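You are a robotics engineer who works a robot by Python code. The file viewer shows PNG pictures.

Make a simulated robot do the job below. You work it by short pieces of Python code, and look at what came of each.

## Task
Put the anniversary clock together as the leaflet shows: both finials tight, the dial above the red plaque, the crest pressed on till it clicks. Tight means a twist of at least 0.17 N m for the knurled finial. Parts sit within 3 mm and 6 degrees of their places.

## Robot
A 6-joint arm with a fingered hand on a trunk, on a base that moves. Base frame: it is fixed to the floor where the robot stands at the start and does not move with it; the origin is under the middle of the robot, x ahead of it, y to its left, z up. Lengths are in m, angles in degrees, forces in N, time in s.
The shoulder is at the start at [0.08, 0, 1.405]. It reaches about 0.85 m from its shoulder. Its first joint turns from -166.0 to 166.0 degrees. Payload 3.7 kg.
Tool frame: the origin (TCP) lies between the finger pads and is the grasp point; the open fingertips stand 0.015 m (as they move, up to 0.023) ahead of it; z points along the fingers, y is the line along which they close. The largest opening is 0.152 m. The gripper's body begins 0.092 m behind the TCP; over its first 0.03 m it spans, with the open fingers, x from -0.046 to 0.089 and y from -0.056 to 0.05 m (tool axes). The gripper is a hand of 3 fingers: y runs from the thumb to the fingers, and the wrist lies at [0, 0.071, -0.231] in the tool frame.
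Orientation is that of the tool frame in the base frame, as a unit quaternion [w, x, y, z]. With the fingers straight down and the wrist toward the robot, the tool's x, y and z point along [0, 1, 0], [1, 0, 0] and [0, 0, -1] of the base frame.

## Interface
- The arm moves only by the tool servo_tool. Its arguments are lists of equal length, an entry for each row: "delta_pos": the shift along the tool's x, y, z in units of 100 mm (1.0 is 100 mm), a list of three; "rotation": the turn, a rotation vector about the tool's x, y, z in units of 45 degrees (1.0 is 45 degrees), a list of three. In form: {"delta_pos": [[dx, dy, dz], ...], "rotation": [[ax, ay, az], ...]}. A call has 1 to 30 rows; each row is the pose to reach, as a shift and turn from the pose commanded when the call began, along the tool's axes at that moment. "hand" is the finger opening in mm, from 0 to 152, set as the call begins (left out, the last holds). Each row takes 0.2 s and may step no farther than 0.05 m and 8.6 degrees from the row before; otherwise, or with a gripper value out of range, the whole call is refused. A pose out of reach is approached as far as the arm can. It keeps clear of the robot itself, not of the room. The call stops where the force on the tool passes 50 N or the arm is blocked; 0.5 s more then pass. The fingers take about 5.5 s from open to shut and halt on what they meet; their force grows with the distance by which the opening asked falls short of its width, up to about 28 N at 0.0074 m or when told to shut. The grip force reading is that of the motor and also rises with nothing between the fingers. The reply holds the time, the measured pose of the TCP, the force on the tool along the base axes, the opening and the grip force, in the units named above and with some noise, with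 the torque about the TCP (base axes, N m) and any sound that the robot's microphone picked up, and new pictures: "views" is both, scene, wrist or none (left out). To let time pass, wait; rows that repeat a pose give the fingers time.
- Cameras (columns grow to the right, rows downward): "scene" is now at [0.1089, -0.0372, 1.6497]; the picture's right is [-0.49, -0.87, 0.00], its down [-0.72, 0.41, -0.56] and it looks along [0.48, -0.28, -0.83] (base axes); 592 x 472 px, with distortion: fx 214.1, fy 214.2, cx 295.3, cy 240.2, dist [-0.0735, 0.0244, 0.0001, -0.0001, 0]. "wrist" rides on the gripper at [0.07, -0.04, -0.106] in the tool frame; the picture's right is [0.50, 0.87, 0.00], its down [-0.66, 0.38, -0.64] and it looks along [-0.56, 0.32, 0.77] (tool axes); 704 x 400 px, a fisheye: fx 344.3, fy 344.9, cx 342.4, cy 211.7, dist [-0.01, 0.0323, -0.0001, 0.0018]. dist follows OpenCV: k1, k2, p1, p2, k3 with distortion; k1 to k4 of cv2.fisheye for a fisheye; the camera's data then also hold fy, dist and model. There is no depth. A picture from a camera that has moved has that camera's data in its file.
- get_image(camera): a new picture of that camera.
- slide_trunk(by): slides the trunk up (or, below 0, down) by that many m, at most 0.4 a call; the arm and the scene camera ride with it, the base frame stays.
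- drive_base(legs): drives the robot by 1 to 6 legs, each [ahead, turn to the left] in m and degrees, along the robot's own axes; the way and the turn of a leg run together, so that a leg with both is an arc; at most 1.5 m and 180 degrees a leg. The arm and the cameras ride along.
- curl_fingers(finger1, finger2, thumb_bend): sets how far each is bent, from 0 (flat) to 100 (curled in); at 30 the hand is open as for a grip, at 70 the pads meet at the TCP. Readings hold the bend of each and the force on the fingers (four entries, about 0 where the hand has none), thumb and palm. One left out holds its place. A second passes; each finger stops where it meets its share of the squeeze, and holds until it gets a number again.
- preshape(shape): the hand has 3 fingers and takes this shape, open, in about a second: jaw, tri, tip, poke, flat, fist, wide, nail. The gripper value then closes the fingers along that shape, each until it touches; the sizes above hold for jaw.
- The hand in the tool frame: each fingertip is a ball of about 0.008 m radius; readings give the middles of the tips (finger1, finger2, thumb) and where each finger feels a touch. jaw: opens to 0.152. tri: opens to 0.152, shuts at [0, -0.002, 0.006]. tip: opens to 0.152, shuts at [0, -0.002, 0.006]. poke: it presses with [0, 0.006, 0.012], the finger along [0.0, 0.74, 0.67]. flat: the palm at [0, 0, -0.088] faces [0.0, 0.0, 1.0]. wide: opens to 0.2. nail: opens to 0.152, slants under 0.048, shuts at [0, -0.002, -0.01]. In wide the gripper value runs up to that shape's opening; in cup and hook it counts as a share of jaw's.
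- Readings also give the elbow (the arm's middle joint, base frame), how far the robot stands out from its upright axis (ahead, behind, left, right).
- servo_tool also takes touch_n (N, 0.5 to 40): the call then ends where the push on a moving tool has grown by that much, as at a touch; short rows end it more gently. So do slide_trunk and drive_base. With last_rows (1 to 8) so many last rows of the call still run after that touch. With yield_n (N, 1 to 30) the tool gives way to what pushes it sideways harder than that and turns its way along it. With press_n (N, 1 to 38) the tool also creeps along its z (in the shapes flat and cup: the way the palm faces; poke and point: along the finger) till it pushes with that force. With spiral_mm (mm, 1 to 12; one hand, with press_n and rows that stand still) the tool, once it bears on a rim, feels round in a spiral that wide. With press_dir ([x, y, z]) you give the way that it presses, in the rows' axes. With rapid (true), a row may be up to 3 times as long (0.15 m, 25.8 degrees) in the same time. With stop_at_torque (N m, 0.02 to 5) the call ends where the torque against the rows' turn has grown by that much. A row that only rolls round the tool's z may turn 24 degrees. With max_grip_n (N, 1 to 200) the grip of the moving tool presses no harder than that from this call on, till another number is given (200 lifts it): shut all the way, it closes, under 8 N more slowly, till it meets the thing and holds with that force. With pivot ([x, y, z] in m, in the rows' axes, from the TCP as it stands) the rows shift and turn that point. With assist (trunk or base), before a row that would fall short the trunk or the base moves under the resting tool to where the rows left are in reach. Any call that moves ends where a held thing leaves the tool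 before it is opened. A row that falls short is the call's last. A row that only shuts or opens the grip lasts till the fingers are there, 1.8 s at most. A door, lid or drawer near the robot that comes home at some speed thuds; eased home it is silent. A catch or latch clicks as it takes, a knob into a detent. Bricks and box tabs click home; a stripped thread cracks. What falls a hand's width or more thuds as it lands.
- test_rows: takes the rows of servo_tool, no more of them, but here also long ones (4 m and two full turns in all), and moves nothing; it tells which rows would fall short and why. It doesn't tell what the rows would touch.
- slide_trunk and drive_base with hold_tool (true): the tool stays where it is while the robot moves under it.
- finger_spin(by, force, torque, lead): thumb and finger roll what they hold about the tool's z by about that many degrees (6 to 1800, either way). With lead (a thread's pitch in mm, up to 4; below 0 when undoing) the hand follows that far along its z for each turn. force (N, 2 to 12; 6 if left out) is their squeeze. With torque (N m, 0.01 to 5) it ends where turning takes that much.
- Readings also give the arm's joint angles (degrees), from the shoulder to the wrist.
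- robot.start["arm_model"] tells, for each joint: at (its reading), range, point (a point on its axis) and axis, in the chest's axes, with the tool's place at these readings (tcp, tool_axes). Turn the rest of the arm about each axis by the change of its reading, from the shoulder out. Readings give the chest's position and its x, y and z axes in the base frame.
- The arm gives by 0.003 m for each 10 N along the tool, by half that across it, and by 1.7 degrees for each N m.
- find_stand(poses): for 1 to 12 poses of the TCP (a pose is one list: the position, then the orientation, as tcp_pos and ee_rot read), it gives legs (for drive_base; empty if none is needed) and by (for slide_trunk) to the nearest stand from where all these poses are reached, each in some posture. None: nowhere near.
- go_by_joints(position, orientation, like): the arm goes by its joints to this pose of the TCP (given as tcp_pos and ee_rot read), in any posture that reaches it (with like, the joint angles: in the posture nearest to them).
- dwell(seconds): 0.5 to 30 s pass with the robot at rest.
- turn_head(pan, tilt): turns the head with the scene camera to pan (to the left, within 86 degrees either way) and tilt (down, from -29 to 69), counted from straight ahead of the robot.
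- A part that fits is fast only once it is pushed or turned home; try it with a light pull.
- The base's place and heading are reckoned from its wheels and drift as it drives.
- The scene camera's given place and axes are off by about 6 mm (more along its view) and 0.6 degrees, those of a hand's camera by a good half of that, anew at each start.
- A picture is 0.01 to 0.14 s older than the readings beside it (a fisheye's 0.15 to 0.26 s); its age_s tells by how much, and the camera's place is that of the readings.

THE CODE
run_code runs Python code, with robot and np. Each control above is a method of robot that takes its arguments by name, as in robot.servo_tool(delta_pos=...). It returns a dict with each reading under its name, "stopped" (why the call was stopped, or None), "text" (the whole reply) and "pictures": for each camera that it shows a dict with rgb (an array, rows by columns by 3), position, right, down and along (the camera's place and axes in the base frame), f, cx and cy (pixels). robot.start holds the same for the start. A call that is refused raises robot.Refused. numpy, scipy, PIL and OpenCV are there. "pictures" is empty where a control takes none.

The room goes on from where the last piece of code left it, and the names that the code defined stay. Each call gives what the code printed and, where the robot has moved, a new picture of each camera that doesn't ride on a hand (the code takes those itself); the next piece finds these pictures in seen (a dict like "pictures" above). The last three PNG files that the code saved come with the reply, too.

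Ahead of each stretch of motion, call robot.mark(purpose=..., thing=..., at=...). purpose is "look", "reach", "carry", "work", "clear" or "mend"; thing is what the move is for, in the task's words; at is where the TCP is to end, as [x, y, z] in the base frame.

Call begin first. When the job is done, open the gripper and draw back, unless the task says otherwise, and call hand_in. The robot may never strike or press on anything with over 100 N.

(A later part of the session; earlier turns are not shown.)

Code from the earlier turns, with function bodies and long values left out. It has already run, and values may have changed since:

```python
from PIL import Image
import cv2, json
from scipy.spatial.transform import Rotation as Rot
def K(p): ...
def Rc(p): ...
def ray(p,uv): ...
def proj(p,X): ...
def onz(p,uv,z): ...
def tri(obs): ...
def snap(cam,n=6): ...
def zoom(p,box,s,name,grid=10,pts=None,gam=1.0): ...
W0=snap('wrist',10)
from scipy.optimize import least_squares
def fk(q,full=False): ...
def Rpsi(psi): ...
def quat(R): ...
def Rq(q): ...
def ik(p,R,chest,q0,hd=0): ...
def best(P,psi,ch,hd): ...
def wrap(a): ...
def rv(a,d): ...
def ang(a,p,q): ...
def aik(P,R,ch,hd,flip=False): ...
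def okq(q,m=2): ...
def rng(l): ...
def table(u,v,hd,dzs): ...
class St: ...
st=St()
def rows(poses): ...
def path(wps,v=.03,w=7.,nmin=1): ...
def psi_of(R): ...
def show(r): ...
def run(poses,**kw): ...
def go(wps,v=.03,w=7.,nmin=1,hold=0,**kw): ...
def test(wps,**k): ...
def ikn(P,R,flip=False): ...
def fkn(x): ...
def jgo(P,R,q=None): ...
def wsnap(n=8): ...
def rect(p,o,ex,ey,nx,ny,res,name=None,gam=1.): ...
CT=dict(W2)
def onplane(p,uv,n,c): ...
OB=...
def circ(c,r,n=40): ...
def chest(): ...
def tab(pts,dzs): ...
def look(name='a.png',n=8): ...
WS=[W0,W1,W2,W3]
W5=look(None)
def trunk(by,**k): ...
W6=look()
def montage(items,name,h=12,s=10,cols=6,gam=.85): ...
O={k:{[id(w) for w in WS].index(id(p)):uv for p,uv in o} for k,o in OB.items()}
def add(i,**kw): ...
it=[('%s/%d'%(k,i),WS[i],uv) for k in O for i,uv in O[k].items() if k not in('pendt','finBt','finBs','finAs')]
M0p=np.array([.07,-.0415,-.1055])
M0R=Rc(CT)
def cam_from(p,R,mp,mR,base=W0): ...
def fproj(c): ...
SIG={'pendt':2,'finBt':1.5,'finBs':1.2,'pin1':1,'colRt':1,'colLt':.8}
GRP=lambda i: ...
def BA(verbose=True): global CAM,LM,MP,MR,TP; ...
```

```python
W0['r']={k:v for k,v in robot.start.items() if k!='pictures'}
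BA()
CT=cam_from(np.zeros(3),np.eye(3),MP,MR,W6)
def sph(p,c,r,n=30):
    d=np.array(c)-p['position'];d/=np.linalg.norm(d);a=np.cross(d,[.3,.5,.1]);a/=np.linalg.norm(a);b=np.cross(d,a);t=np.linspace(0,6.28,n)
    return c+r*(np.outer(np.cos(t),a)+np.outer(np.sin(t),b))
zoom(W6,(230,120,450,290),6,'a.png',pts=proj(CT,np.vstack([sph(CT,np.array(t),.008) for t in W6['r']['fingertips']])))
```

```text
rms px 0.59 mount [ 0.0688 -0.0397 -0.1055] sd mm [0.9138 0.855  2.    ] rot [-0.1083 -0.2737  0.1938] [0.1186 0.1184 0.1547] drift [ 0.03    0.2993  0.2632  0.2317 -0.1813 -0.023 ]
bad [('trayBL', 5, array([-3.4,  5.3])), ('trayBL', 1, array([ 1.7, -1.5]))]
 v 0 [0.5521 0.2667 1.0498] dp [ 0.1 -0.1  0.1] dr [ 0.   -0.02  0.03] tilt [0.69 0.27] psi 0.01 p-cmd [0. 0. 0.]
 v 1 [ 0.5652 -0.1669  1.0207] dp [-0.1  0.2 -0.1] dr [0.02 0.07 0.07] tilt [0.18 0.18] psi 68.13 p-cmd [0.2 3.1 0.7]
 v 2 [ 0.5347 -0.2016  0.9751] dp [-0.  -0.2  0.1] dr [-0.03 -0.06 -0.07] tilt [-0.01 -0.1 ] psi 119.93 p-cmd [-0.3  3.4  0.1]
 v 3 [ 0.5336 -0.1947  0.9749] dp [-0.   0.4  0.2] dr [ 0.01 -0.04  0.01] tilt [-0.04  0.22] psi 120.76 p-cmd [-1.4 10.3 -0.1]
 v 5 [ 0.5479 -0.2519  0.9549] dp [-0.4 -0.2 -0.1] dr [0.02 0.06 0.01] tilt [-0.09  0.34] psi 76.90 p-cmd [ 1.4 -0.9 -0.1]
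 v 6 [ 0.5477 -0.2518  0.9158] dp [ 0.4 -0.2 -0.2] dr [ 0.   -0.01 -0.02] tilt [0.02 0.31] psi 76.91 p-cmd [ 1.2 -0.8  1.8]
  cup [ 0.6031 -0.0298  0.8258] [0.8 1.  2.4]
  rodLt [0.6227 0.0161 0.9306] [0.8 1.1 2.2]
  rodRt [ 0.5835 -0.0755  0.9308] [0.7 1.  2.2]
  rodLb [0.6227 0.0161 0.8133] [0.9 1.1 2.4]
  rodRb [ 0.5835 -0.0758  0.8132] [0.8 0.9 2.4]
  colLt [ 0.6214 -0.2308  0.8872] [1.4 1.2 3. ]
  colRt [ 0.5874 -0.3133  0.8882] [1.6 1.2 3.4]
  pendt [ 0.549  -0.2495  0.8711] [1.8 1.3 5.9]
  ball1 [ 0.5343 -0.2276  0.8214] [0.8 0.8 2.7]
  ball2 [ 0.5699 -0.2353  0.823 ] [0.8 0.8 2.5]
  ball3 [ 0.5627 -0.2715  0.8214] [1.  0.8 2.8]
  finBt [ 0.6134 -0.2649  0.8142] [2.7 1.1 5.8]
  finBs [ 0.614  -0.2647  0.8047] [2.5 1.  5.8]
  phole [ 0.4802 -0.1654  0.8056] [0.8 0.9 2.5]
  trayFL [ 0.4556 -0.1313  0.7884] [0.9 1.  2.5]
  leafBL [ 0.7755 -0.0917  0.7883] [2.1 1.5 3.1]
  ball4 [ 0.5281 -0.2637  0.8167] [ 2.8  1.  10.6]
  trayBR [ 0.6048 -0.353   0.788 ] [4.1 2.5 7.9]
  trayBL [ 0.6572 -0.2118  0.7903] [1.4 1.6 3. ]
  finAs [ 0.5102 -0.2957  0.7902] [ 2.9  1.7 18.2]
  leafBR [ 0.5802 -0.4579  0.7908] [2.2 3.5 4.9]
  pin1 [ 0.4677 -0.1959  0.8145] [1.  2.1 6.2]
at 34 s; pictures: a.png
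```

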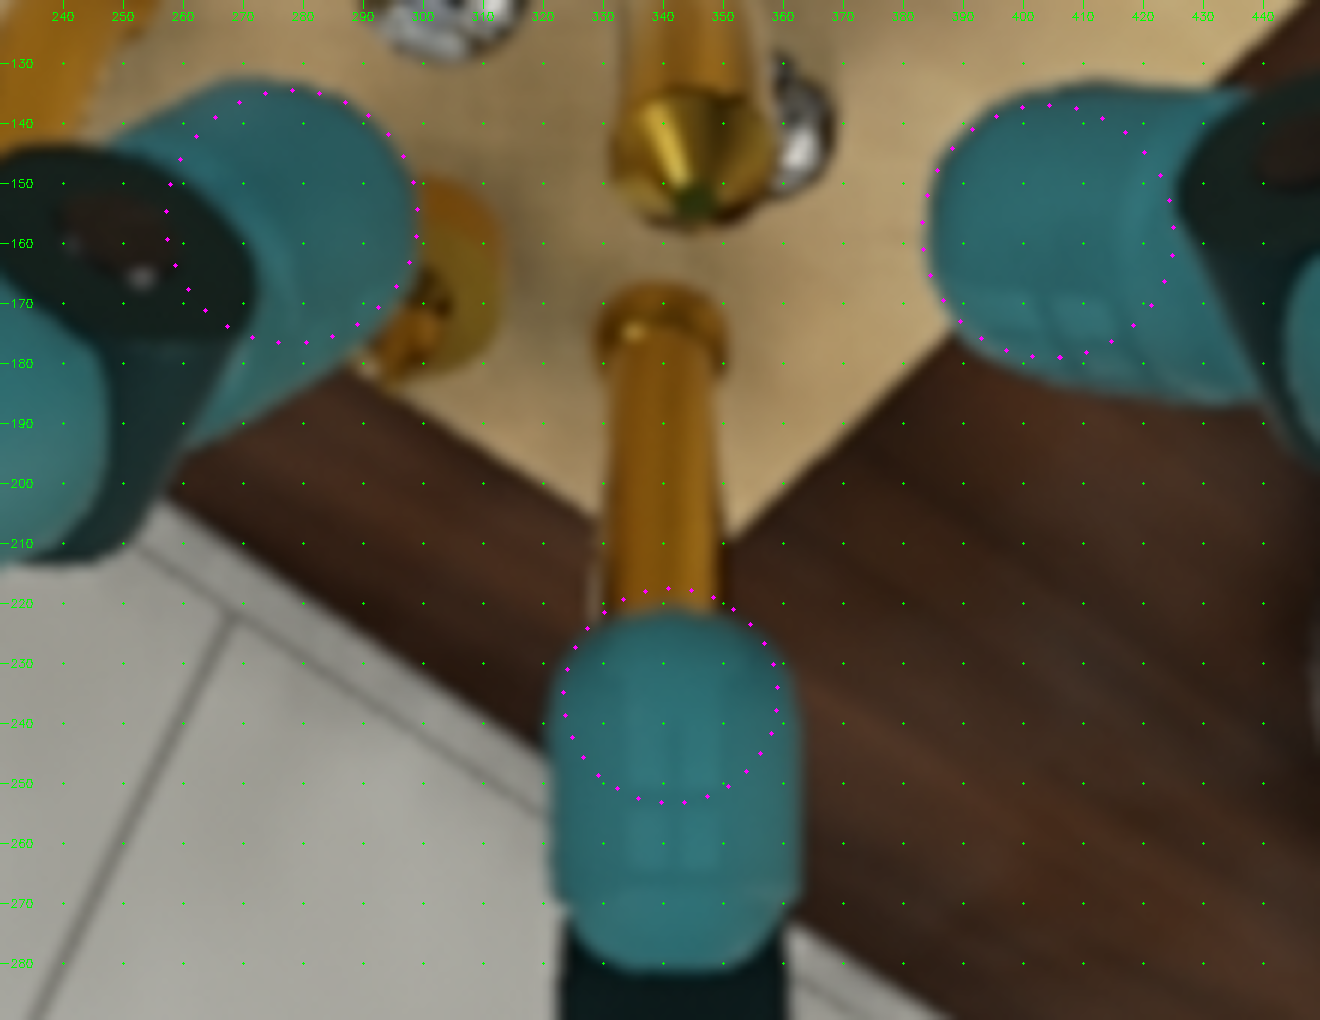

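```python
O['trayBL'].pop(5);BA(False)
def onaxis(p,uv,xy):
    d=ray(p,uv);o=p['position'];t=((np.array(xy)[:2]-o[:2])@d[:2])/(d[:2]@d[:2]);X=o+t*d;return X,round(float(t/344*1000),3)
pc=(LM['ball1']+LM['ball3'])/2;print(pc,LM['cup'])
for n,uv in[('tip',(345,153)),('shoulder',(344.8,145.5)),('gripbot',(344,121)),('hub',(344.3,104)),('holder',(342.5,93))]:print(n,onaxis(CAM[6],uv,pc))
for n,uv in[('tip',(193.5,341.5)),('shoulder',(194,337)),('gripbot',(196.5,324)),('hub',(201,312)),('holder',(203,303))]:print(n,onaxis(CAM[0],uv,pc))
zoom(W0,(165,285,255,370),12,'a.png',5,pts=proj(CAM[0],[[pc[0],pc[1],z] for z in np.arange(.79,.885,.01)]))
zoom(W6,(305,65,385,165),10,'b.png',10,pts=proj(CAM[6],[[pc[0],pc[1],z] for z in np.arange(.79,.885,.01)]))
zoom(W5,(0,120,210,360),5,'c.png',0)
```

```text
rms px 0.22 mount [ 0.0687 -0.0398 -0.1055] sd mm [0.9047 0.8494 1.9999] rot [-0.0537 -0.28    0.1674] [0.1172 0.1184 0.1537] drift [ 0.0142  0.2767  0.4076  0.1194 -0.5287 -0.0497]
bad []
 v 3 [ 0.5336 -0.1948  0.9749] dp [-0.1  0.3  0.2] dr [ 0.01 -0.05 -0.01] tilt [-0.03  0.22] psi 120.74 p-cmd [-1.4 10.2 -0.1]
 v 5 [ 0.548  -0.2519  0.9547] dp [-0.3 -0.1 -0.3] dr [0.04 0.14 0.03] tilt [-0.17  0.36] psi 76.91 p-cmd [ 1.5 -0.9 -0.3]
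 v 6 [ 0.5477 -0.2518  0.9159] dp [ 0.4 -0.2 -0.1] dr [-0.01 -0.   -0.02] tilt [0.01 0.3 ] psi 76.91 p-cmd [ 1.2 -0.8  1.9]
[ 0.5483 -0.2496  0.8224] [ 0.6032 -0.0303  0.8264]
tip (array([ 0.5483, -0.2496,  0.8819]), 0.468)
shoulder (array([ 0.5483, -0.2496,  0.8746]), 0.487)
gripbot (array([ 0.5483, -0.2497,  0.8462]), 0.56)
hub (array([ 0.5482, -0.2492,  0.8208]), 0.628)
holder (array([ 0.5485, -0.2501,  0.8006]), 0.683)
tip (array([ 0.5499, -0.2495,  0.8825]), 1.878)
shoulder (array([ 0.5487, -0.2496,  0.8735]), 1.889)
gripbot (array([ 0.5469, -0.2497,  0.846 ]), 1.925)
hub (array([ 0.5491, -0.2495,  0.8182]), 1.964)
holder (array([ 0.5481, -0.2496,  0.7975]), 1.995)
at 34 s; pictures: a.png, b.png, c.png
```

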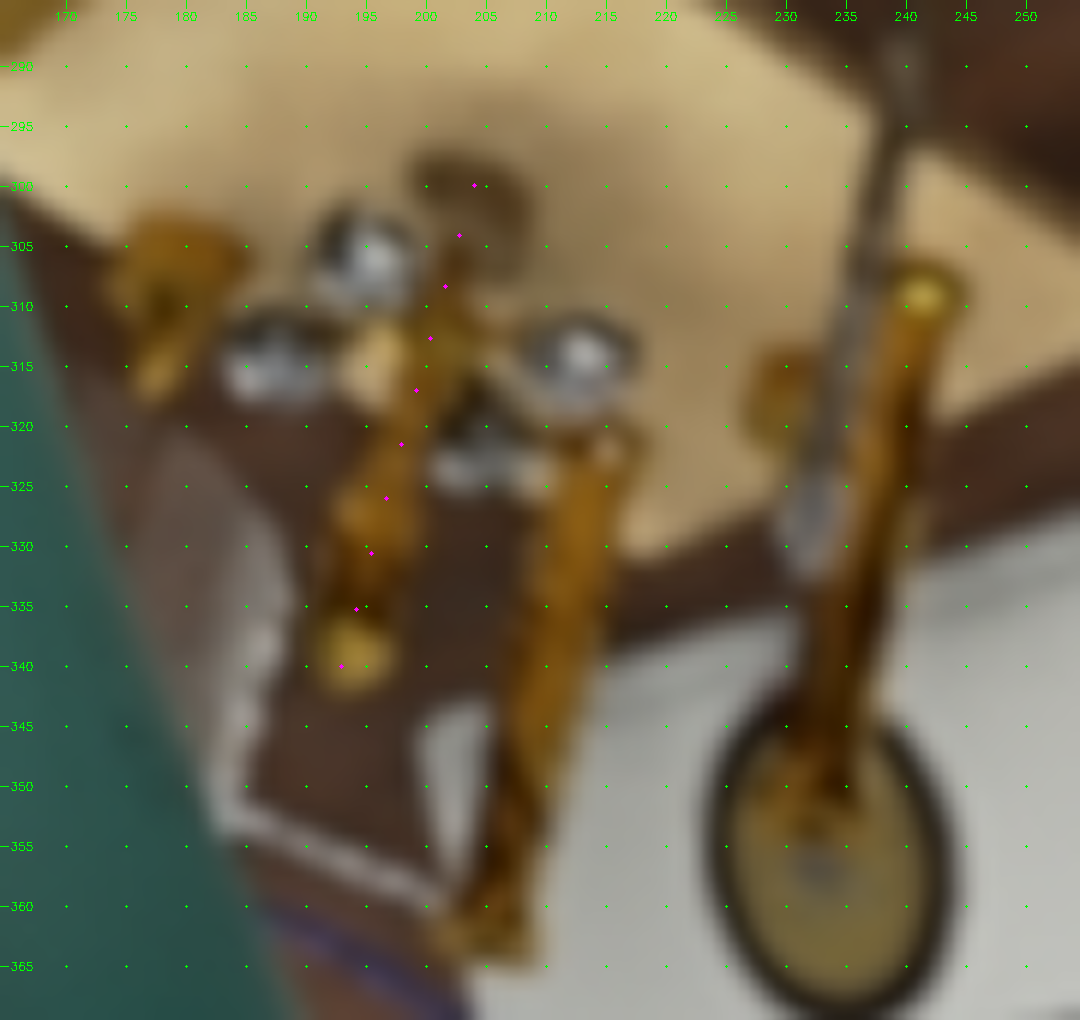

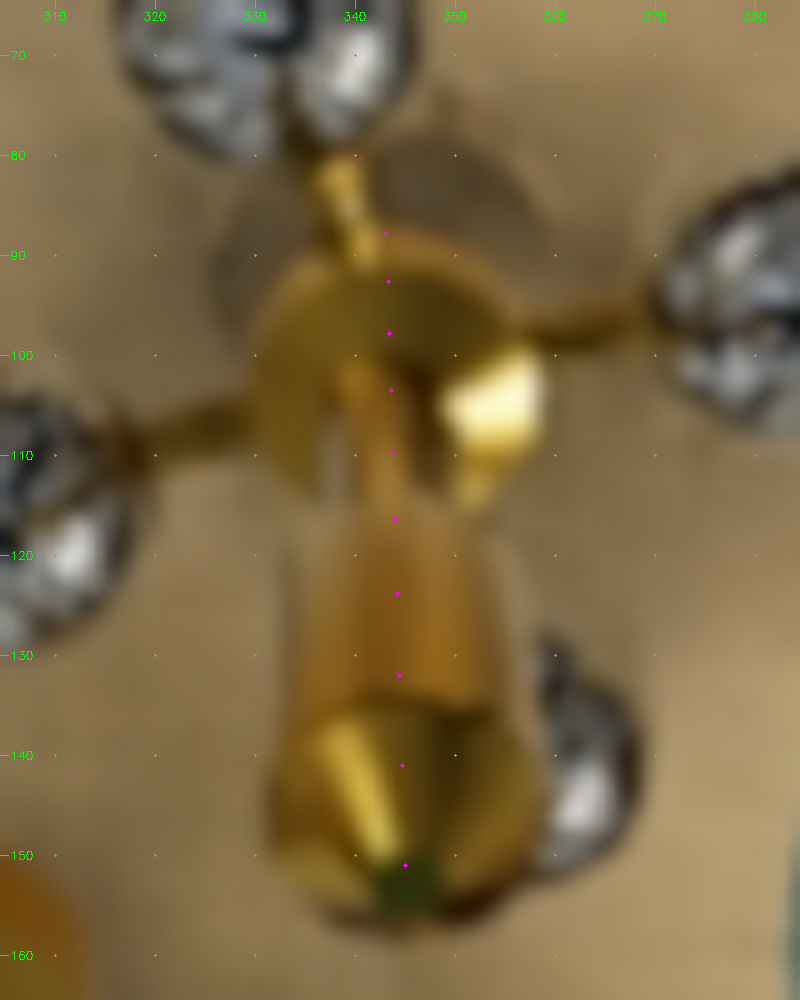

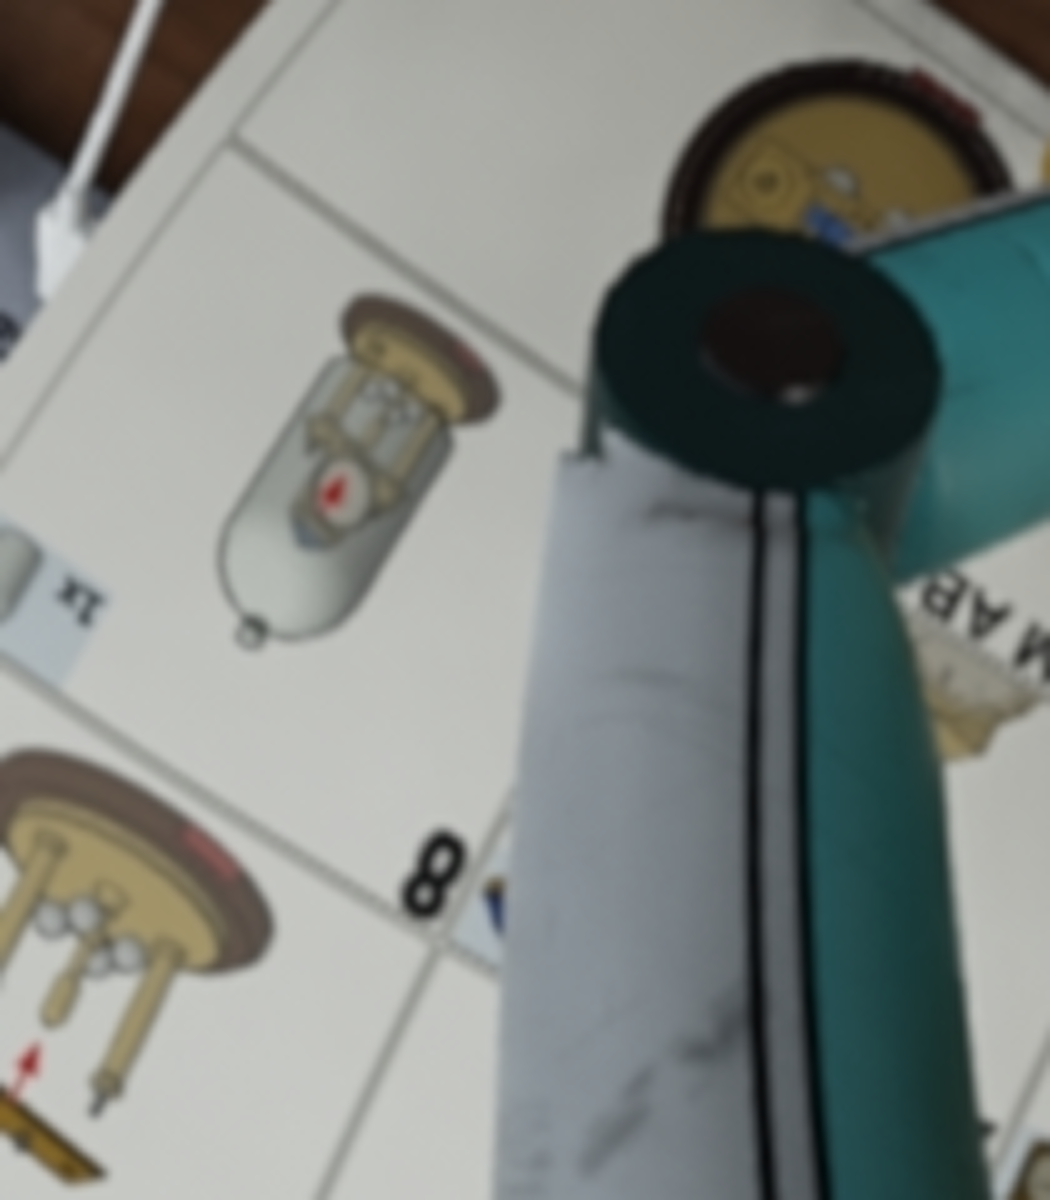

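```python
def sync(i=None):
    i=len(WS)-1 if i is None else i
    st.p,st.R=TP[i][0].copy(),TP[i][1].copy()
sync(6)
r=go([([pc[0],pc[1],.869],77)],v=.015,hand=24)
W7=look(None)
r=go([(st.p,st.R)],hold=1,hand=0,max_grip_n=12);print(r['text'])
W8=look()
```

```text
t 35.5 stop: None tcp [0.549, -0.2489, 0.8681] psi 77.0 tilt [-0.35 -0.07] F [0.0, 0.8, -0.4] T [0.01, 0.0, -0.05] w 0.0241 g 0.0 q [-30.6, 33.6, 0.0, 63.5, -40.3, -103.8, -85.2] chest [0.0154, -0.1349, 1.365] {"joints allow a turn about the tool's z of": [30.0, -80.0]}
W 7 cam-tcp [ 0.0722 -0.0418 -0.1056] cam-cmd [ 0.071  -0.0407 -0.1052] tcp-cmd [ 0.0007  0.0007 -0.0009] tips [[0.018, 0.0098, 0.0066], [-0.0178, 0.0102, 0.0056], [-0.0006, -0.0205, 0.0062]]
t 37.4 stop: None tcp [0.5489, -0.2492, 0.8678] psi 76.9 tilt [-0.35 -0.07] F [0.7, 0.0, 0.2] T [0.02, -0.01, 0.01] w 0.0091 g 11.5 q [-30.6, 33.6, 0.0, 63.5, -40.3, -103.8, -85.2] chest [0.0155, -0.1349, 1.365] {'mean force': [-0.21, 0.09, 0.2], 'touch': [[0.0063, 0.0045, 0.0062], [-0.0055, 0.0038, 0.0053], [-0.0009, -0.0069, 0.0061]], "joints allow a turn about the tool's z of": [30.0, -80.0]}
time_s: 37.4
tcp_pos: [0.5489, -0.2492, 0.8678]
ee_rot: [-0.003, 0.114, 0.994, -0.001]
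contact_force: [0.7, 0.0, 0.2]
mean force: [-0.21, 0.09, 0.2]
torque: [0.02, -0.01, 0.01]
gripper_width: 0.0091
gripper_force: 11.5
shape: jaw
bend: [68.0, 68.0, 67.0]
finger forces: [11.0, 10.6, 0.0, 0.1, 10.4, 0.0]
fingertips: [[0.0111, 0.006, 0.006], [-0.0114, 0.0055, 0.0056], [0.0002, -0.0127, 0.005]]
touch: [[0.0063, 0.0045, 0.0062], [-0.0055, 0.0038, 0.0053], [-0.0009, -0.0069, 0.0061]]
joint angles: [-30.6, 33.6, 0.0, 63.5, -40.3, -103.8, -85.2]
elbow: [0.3031, -0.1791, 1.0993]
joints allow a turn about the tool's z of: [30.0, -80.0]
trunk travel left (down, up): [-0.726, 0.114]
robot x, y, heading: [0.0163, -0.1345, -30.7]
stands out: [0.57, 0.268, 0.306, 0.304]
chest position: [0.0155, -0.1349, 1.365]
chest axes: [[0.8568, -0.5157, -0.0002], [0.5157, 0.8568, -0.0001], [0.0003, 0.0, 1.0]]
head pan, tilt: [14.9, 58.1]
W 8 cam-tcp [ 0.072  -0.0416 -0.1056] cam-cmd [ 0.0709 -0.0407 -0.1049] tcp-cmd [ 0.0006  0.0004 -0.0012] tips [[0.0111, 0.006, 0.006], [-0.0114, 0.0055, 0.0056], [0.0002, -0.0127, 0.005]]
at 37 s; pictures: scene, a.png
```

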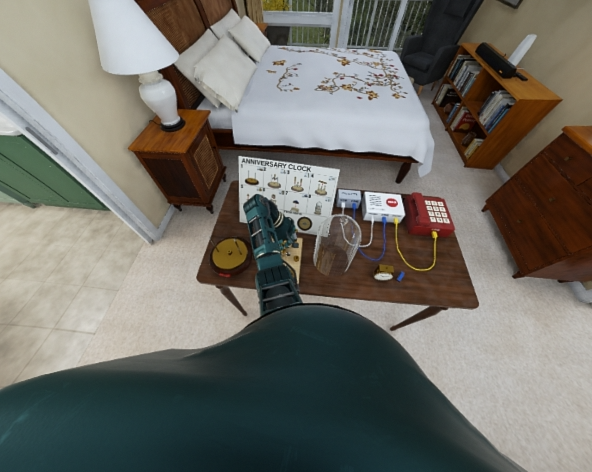

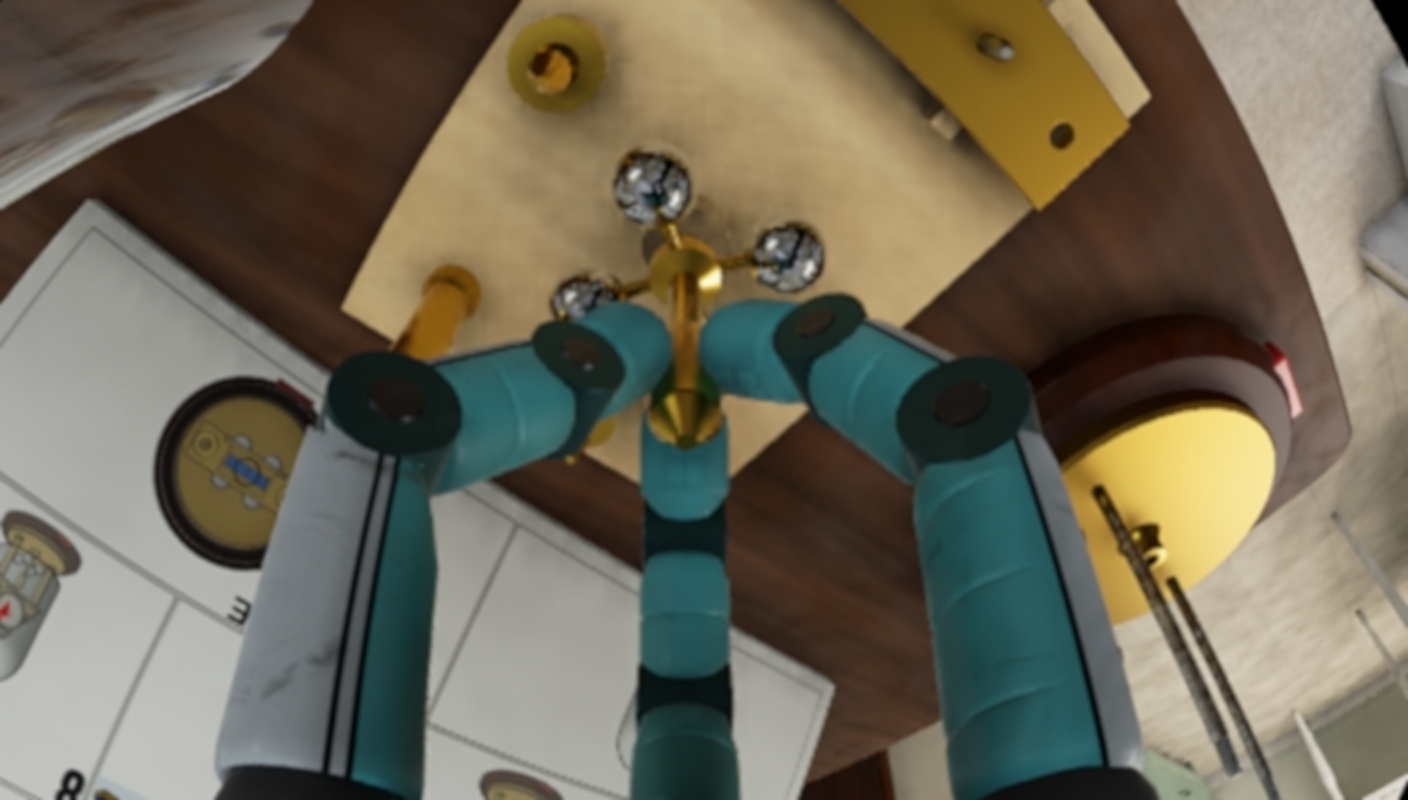

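```python
cup=LM['cup'].copy()
d=LM['rodLt']-LM['rodRt'];BH=np.degrees(np.arctan2(d[1],d[0]))-90;d=LM['ball3']-LM['ball1'];bh=np.degrees(np.arctan2(d[1],d[0]));print(BH,bh)
psiP=77+((BH+45)-bh)%90;print(psiP)
robot.mark(purpose='carry',thing='pendulum',at=[cup[0],cup[1],.895])
wps=[([pc[0],pc[1],.885],77),([pc[0],pc[1],.90],77),([pc[0]+.003,pc[1]+.03,.985],107),([.578,-.13,1.03],135),([cup[0],cup[1],1.02],psiP),([cup[0],cup[1],.955],psiP)]
ps=[(np.array([pc[0],pc[1],z]),Rpsi(77)) for z in(.873,.878)]+path(wps,v=.025)
t=robot.test_rows(**rows(ps))['text'];print(len(ps),t)
if 'would fall short' not in t or 'none' in t[:30]:
    r=run(ps);W9=look()
```

```text
-23.213464804410748 -57.14497296708873
155.93150816267797
20 every row is in reach
fingertips at the last pose, as now bent (base frame): [[0.593, -0.038, 0.948], [0.602, -0.018, 0.948], [0.614, -0.035, 0.948]]
t 41.9 stop: None tcp [0.604, -0.0307, 0.9543] psi 155.7 tilt [0. 0.] F [-0.1, 0.1, -1.7] T [0.01, 0.0, -0.03] w 0.0091 g 11.7 q [-52.0, 37.1, 0.0, 76.3, -27.3, -83.7, -138.9] chest [0.0148, -0.1354, 1.3651] {'touch': [[0.0062, 0.004, 0.0067], [-0.0061, 0.0041, 0.0055], [-0.0016, -0.0066, 0.006]], "joints allow a turn about the tool's z of": [80.0, -30.0]}
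W 9 cam-tcp [ 0.0714 -0.0397 -0.1059] cam-cmd [ 0.0716 -0.0403 -0.1052] tcp-cmd [ 0.0008 -0.0004 -0.0007] tips [[0.0111, 0.006, 0.006], [-0.0114, 0.0055, 0.0056], [0.0002, -0.0127, 0.005]]
at 42 s; pictures: scene, a.png
```

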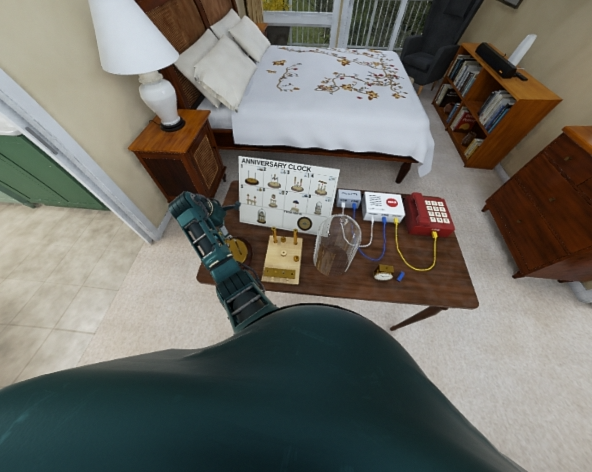

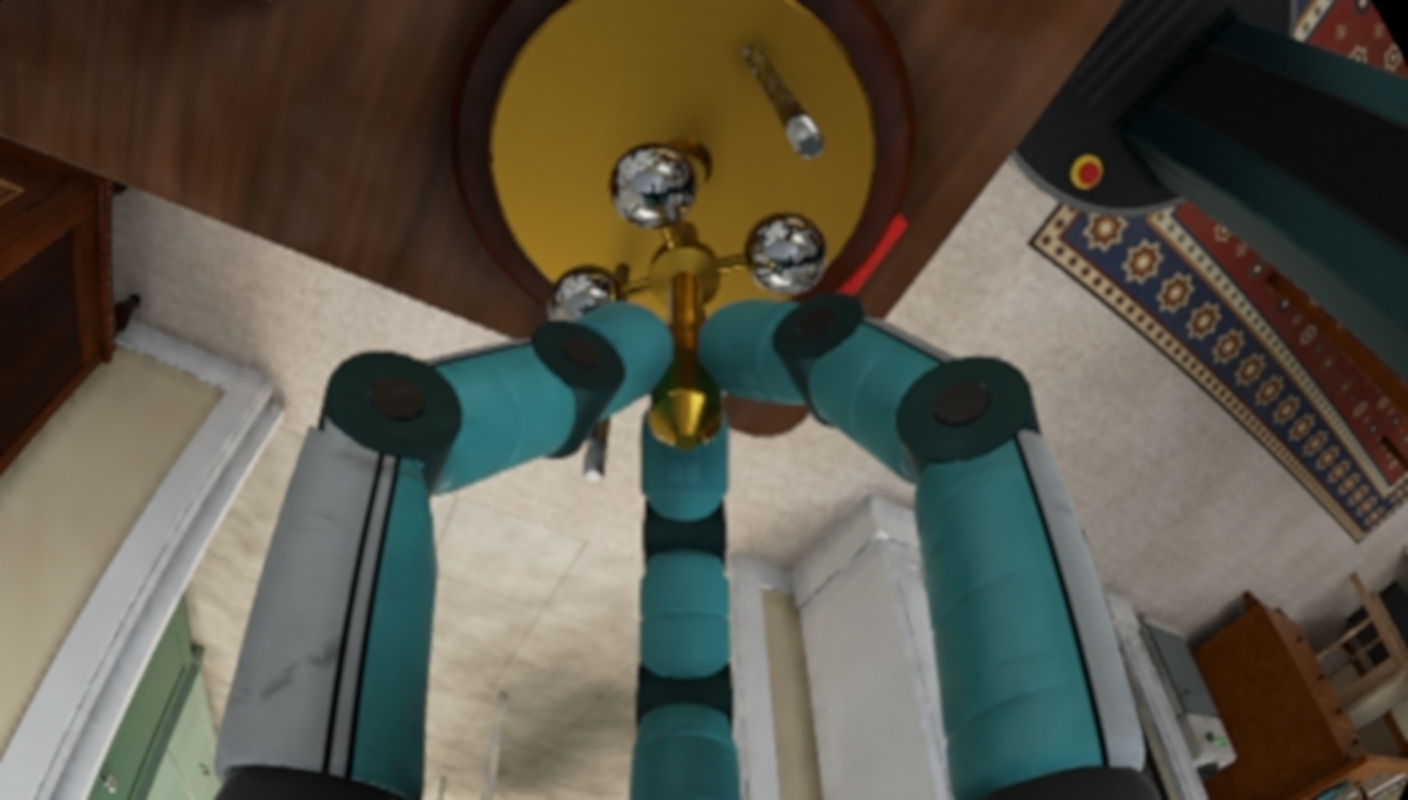

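```python
def pose0(w):
    Ra=Rq(w['r']['ee_rot']);Rb=Rc(w).T@M0R;R=Rot.from_matrix([Ra,Rb]).mean().as_matrix()
    return .5*(np.array(w['r']['tcp_pos'])+w['position']-Rb@M0p),R
def cam0(i): return cam_from(*pose0(WS[i]),MP,MR,WS[i])
def pred(i,ks): return [('%s/%d'%(k,i),WS[i],proj(cam0(i),LM[k]).round(1)) for k in ks.split()]
montage(pred(7,'phole trayFL trayBR leafBL leafBR pin1 cup rodRb rodLb rodRt')+pred(9,'rodRt rodRb rodLt rodLb'),'a.png')
zoom(W7,(240,0,440,240),5,'b.png');zoom(W9,(240,0,440,250),5,'c.png')
```

```text
at 42 s; pictures: a.png, b.png, c.png
```

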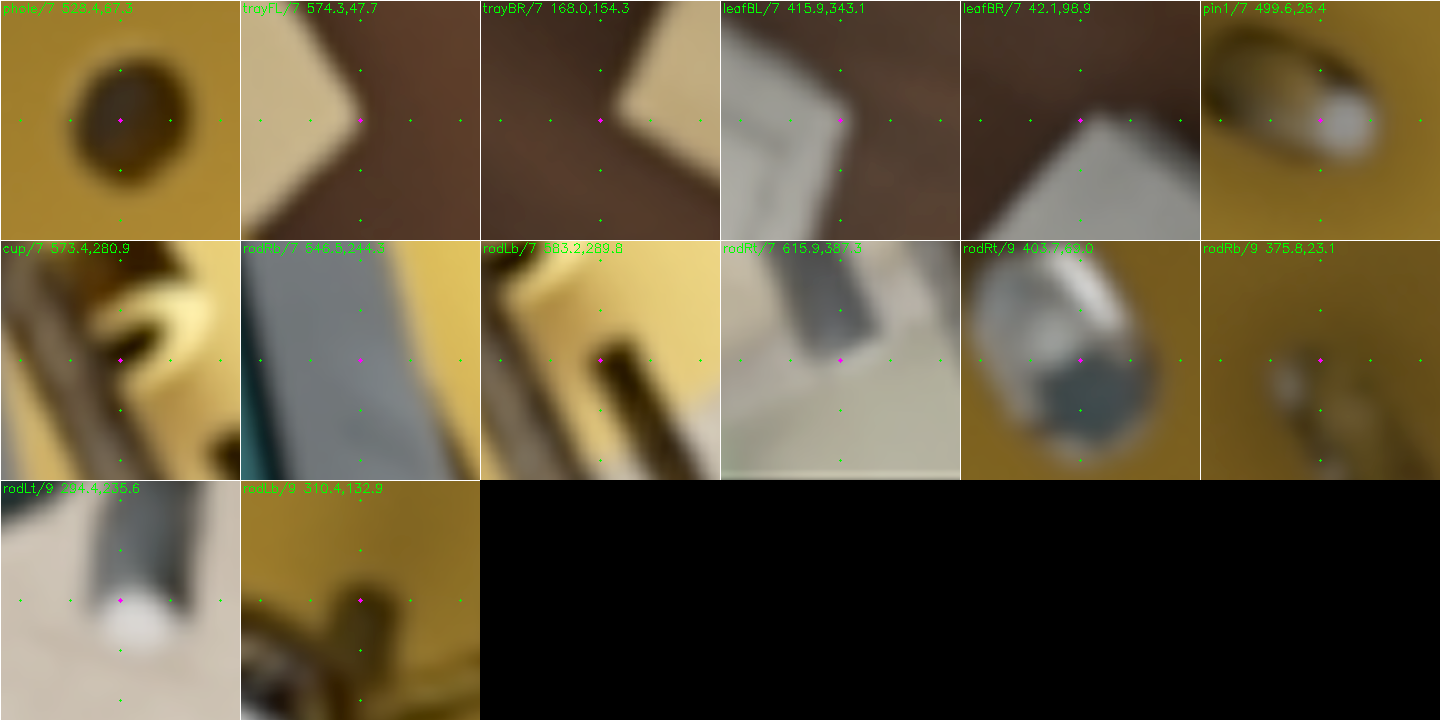

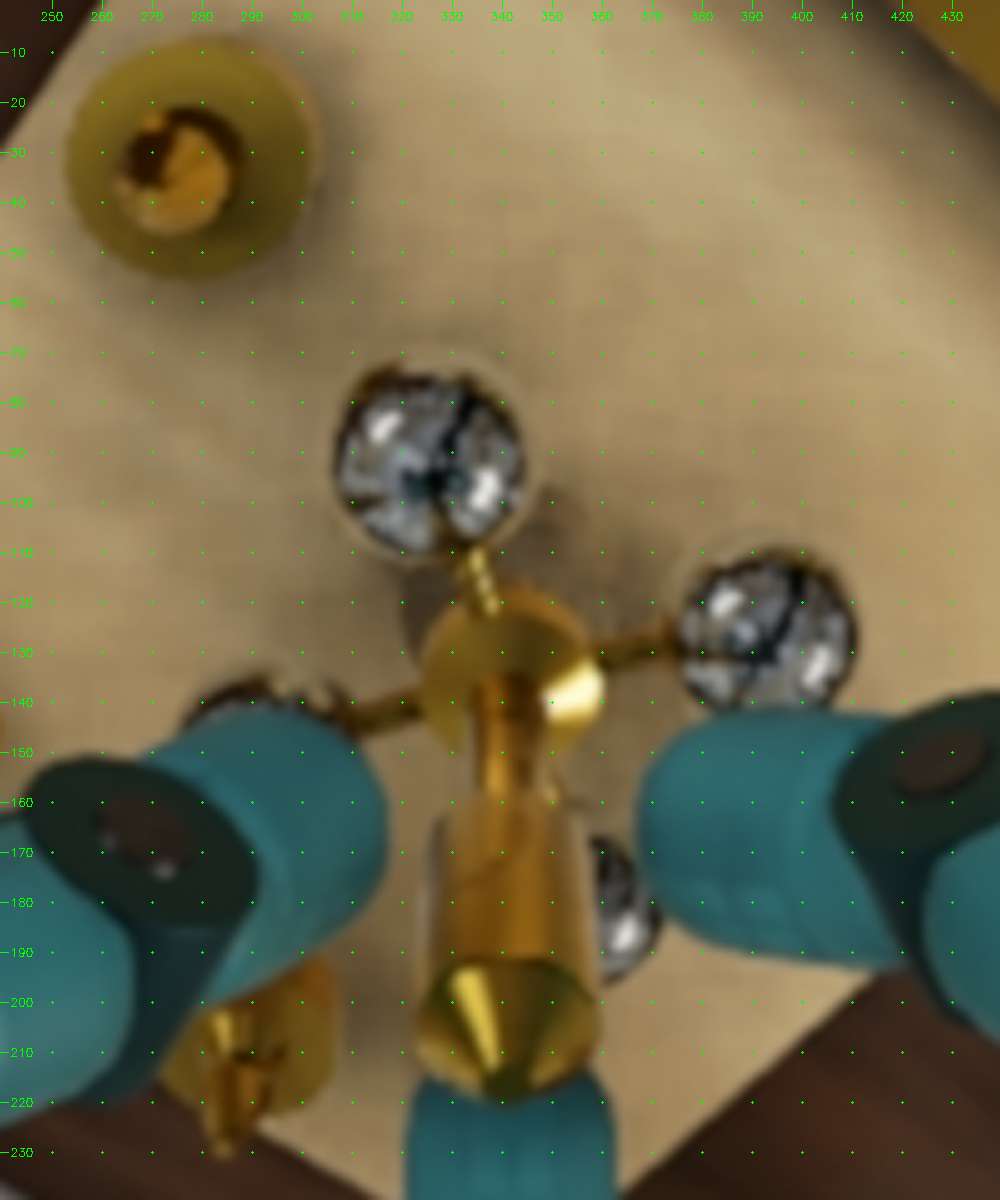

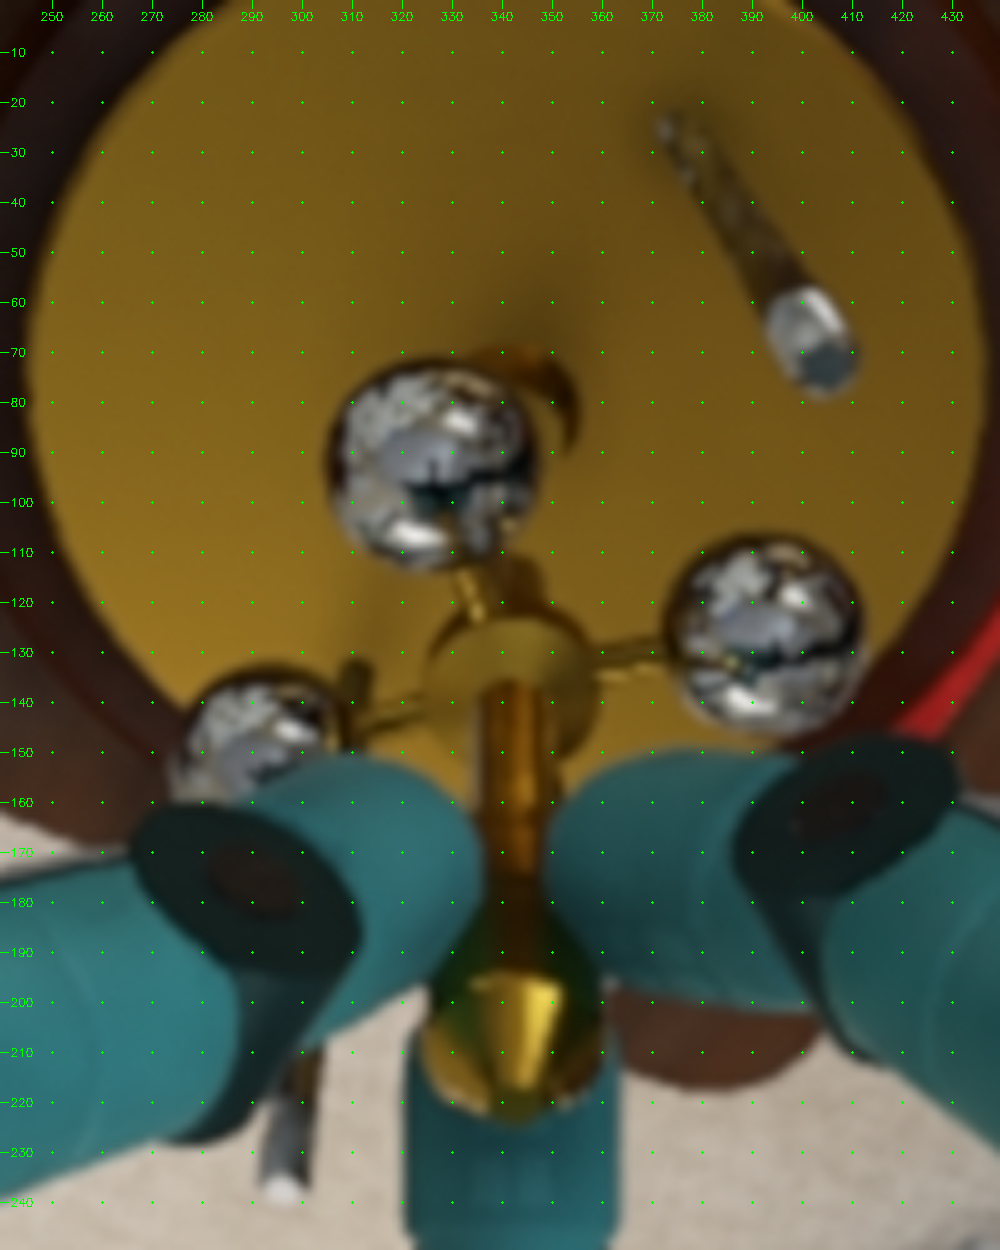

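```python
def addd(i,**kw):
    c=cam0(i)
    for k,v in kw.items():O[k][i]=tuple(proj(c,LM[k]).round(1)+v)
addd(7,phole=(1.1,.1),trayFL=(.4,-.2),trayBR=(1.2,-1),leafBL=(1.5,-.8),leafBR=(1.7,-.9),pin1=(2.4,.4),cup=(.6,-1.3),rodLb=(1.2,-.4),rodRt=(.5,-.4))
addd(9,rodRt=(1.2,3.9),rodRb=(-.8,2.3),rodLt=(1.7,2.2),rodLb=(.4,1.4))
add(7,ball4=(325.8,91),ball1=(392.3,126),finAs=(277,31.8),finBt=(284,229.5))
SIG.update(rodRb=.7,rodLb=.7)
BA()
pc=(LM['ball1']+LM['ball3']+LM['ball2']+LM['ball4'])/4;print(pc)
pin=TP[7][1].T@(np.array([pc[0],pc[1],.789])-TP[7][0]);print('pin in tool',pin)
CT=cam_from(np.zeros(3),np.eye(3),MP,MR,W6)
cup=LM['cup']
zoom(W9,(220,0,460,250),5,'c.png',pts=np.vstack([proj(CAM[9],np.vstack([circ([cup[0],cup[1],.813],.07),circ([cup[0],cup[1],.814],.0095)])),proj(CT,circ(pin,.003,12))]))
```

```text
rms px 0.5 mount [ 0.0693 -0.0403 -0.1055] sd mm [0.6548 0.6079 1.9994] rot [-0.0025 -0.247   0.1931] [0.0978 0.1013 0.1305] drift [-0.0064  0.3238  0.441   0.1384 -0.4207  0.0002]
bad [('finBt', 1, array([-4.6, -0.9])), ('finBt', 2, array([-0.4,  1.4])), ('finBt', 5, array([-0.4,  2.4])), ('finBt', 7, array([ 1.4, -2. ]))]
 v 0 [0.5513 0.267  1.0499] dp [-0.  -0.   0.1] dr [-0.01 -0.02  0.03] tilt [0.73 0.24] psi 0.04 p-cmd [0. 0. 0.]
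 v 1 [ 0.5648 -0.1668  1.021 ] dp [ 0.   0.1 -0. ] dr [0.   0.04 0.03] tilt [0.25 0.15] psi 68.11 p-cmd [-0.2  3.2  1. ]
 v 2 [ 0.5343 -0.2012  0.9753] dp [-0.  -0.   0.1] dr [-0.03 -0.06 -0.07] tilt [ 0.04 -0.12] psi 119.96 p-cmd [-0.7  3.8  0.3]
 v 3 [ 0.5333 -0.1943  0.975 ] dp [-0.4  0.7  0.2] dr [ 0.03 -0.05  0.04] tilt [-0.03  0.24] psi 120.79 p-cmd [-1.7 10.7 -0. ]
 v 5 [ 0.5479 -0.2517  0.9547] dp [-0.4  0.  -0.3] dr [0.03 0.14 0.05] tilt [-0.17  0.35] psi 76.93 p-cmd [ 1.4 -0.7 -0.3]
 v 6 [ 0.5476 -0.2516  0.9157] dp [ 0.4 -0.  -0.3] dr [ 0.    0.01 -0.01] tilt [-0.    0.31] psi 76.92 p-cmd [ 1.1 -0.6  1.7]
 v 7 [ 0.5481 -0.2493  0.8683] dp [ 0.2 -0.3  0.1] dr [-0.06 -0.06 -0.04] tilt [-0.28 -0.19] psi 76.95 p-cmd [-0.2  0.3 -0.7]
 v 9 [ 0.603  -0.0311  0.9546] dp [ 0.2 -0.3  0. ] dr [ 0.    0.08 -0.  ] tilt [-0.1   0.07] psi 155.71 p-cmd [-0.2 -0.8 -0.4]
  cup [ 0.6027 -0.0295  0.8255] [0.6 0.6 2.2]
  rodLt [0.6222 0.0164 0.9309] [0.6 0.7 2.1]
  rodRt [ 0.583  -0.0754  0.931 ] [0.5 0.6 2.1]
  rodLb [0.6222 0.0164 0.8135] [0.6 0.7 2.2]
  rodRb [ 0.5831 -0.0755  0.8134] [0.6 0.6 2.2]
  colLt [ 0.6208 -0.2308  0.8875] [1.3 1.1 2.8]
  colRt [ 0.5867 -0.3133  0.8886] [1.5 1.1 3.2]
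  pendt [ 0.5484 -0.2495  0.871 ] [1.8 1.2 5.8]
  ball1 [ 0.5339 -0.2274  0.8203] [0.7 0.6 2.4]
  ball2 [ 0.5693 -0.2352  0.8231] [0.7 0.6 2.3]
  ball3 [ 0.5622 -0.2714  0.8212] [0.9 0.6 2.6]
  finBt [ 0.6062 -0.2649  0.8298] [2.3 0.9 4.1]
  finBs [ 0.6135 -0.2646  0.8049] [2.4 0.9 5.7]
  phole [ 0.4796 -0.1654  0.8059] [0.5 0.7 2.3]
  trayFL [ 0.455  -0.1311  0.7883] [0.6 0.7 2.3]
  leafBL [ 0.7751 -0.0911  0.7884] [1.7 1.2 2.6]
  ball4 [ 0.5279 -0.2634  0.8147] [1.3 0.6 4.3]
  trayBR [ 0.6034 -0.3524  0.7892] [1.9 1.3 3.6]
  trayBL [ 0.659  -0.2135  0.7901] [1.  0.9 2.6]
  finAs [ 0.5076 -0.2944  0.8038] [1.2 0.8 5.6]
  leafBR [ 0.5798 -0.4579  0.7902] [1.6 2.3 3.3]
  pin1 [ 0.4672 -0.1967  0.8178] [0.6 1.4 4. ]
[ 0.5483 -0.2494  0.8198]
pin in tool [-0.0005  0.0003  0.0793]
at 42 s; pictures: c.png
```

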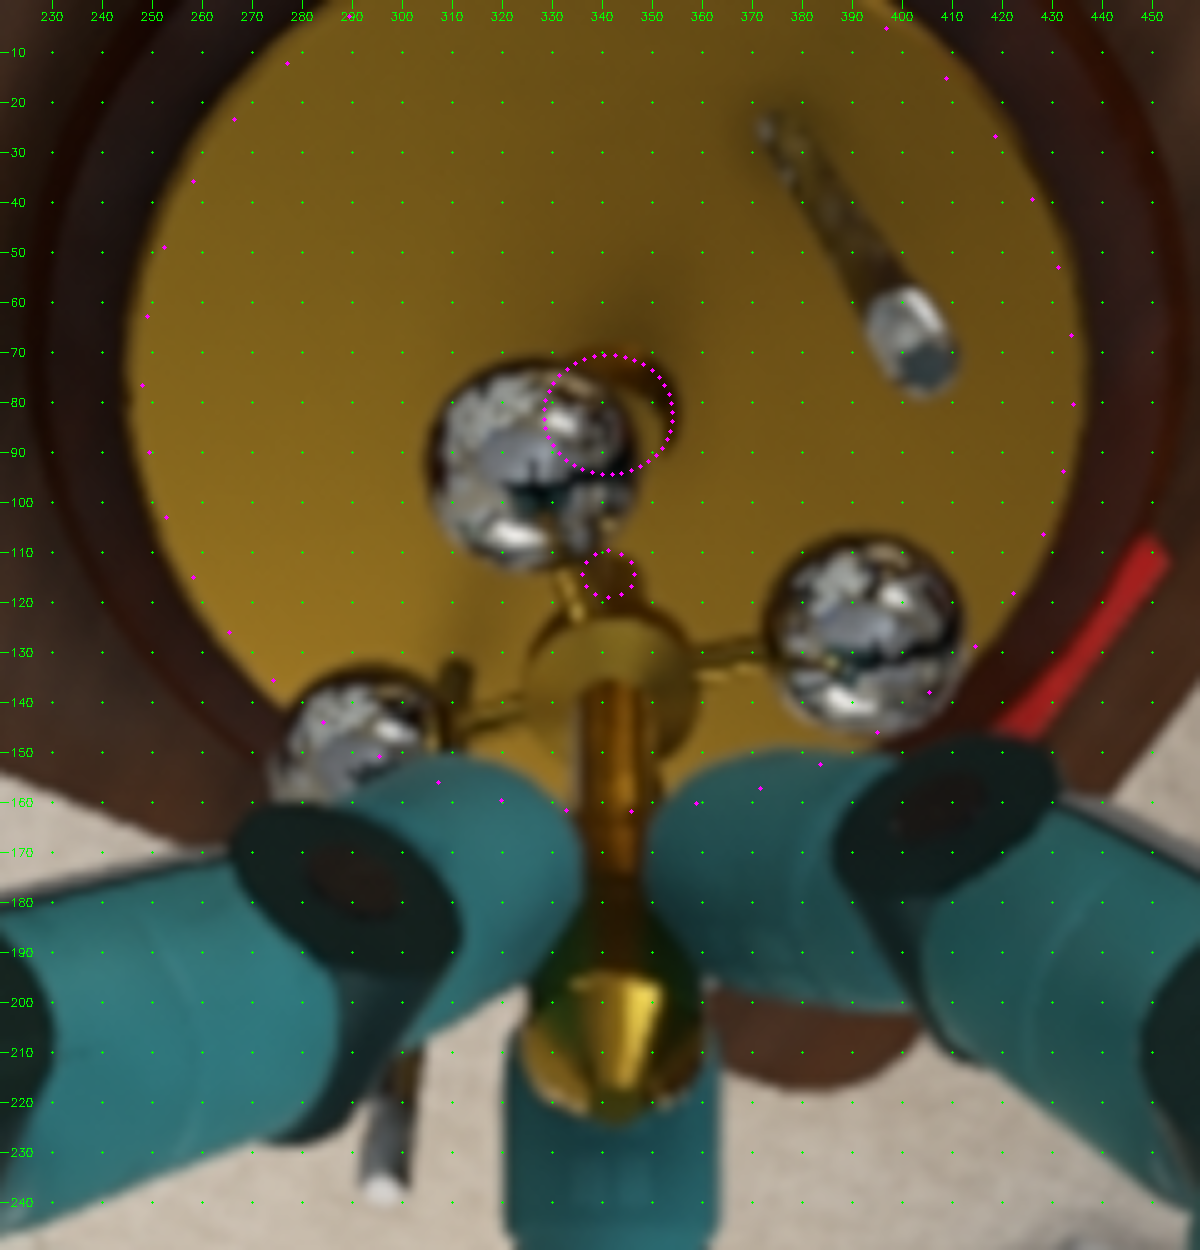

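```python
O['finBt']={7:(284,229.5)}
pin,_=onaxis(CT,(342.4,116.5),pin);print(pin)
sync(9)
R=Rpsi(psiP);T=np.array([cup[0],cup[1],.8305])-R@pin
r=go([(T,R)],v=.015);W10=look(None)
c=cam0(10)
zoom(W10,(280,70,400,160),8,'b.png',pts=np.vstack([proj(c,np.vstack([circ([cup[0],cup[1],.8255],.0075),circ([cup[0],cup[1],.814],.0095)])),proj(CT,circ(pin,.003,12))]))
montage(pred(10,'rodRt rodRb rodLt rodLb'),'a.png',h=16,cols=4)
zoom(W10,(200,0,480,340),4,'c.png',20)
```

```text
[-0.0002  0.0009  0.0762]
t 43.4 stop: None tcp [0.6039, -0.028, 0.9059] psi 156.1 tilt [-0.16  0.03] F [-0.1, 0.2, -1.4] T [0.01, 0.01, 0.01] w 0.0091 g 12.5 q [-52.2, 35.4, 0.0, 68.8, -27.9, -75.4, -134.9] chest [0.0149, -0.1353, 1.3651] {'touch': [[0.0054, 0.0037, 0.0057], [-0.0068, 0.0044, 0.0067], [-0.0005, -0.007, 0.0065]], "joints allow a turn about the tool's z of": [60.0, -30.0]}
W 10 cam-tcp [ 0.0709 -0.0422 -0.1054] cam-cmd [ 0.0686 -0.0423 -0.1045] tcp-cmd [ 0.0005  0.0021 -0.0008] tips [[0.0111, 0.006, 0.006], [-0.0114, 0.0055, 0.0056], [0.0002, -0.0127, 0.005]]
at 43 s; pictures: scene, b.png, a.png, c.png
```

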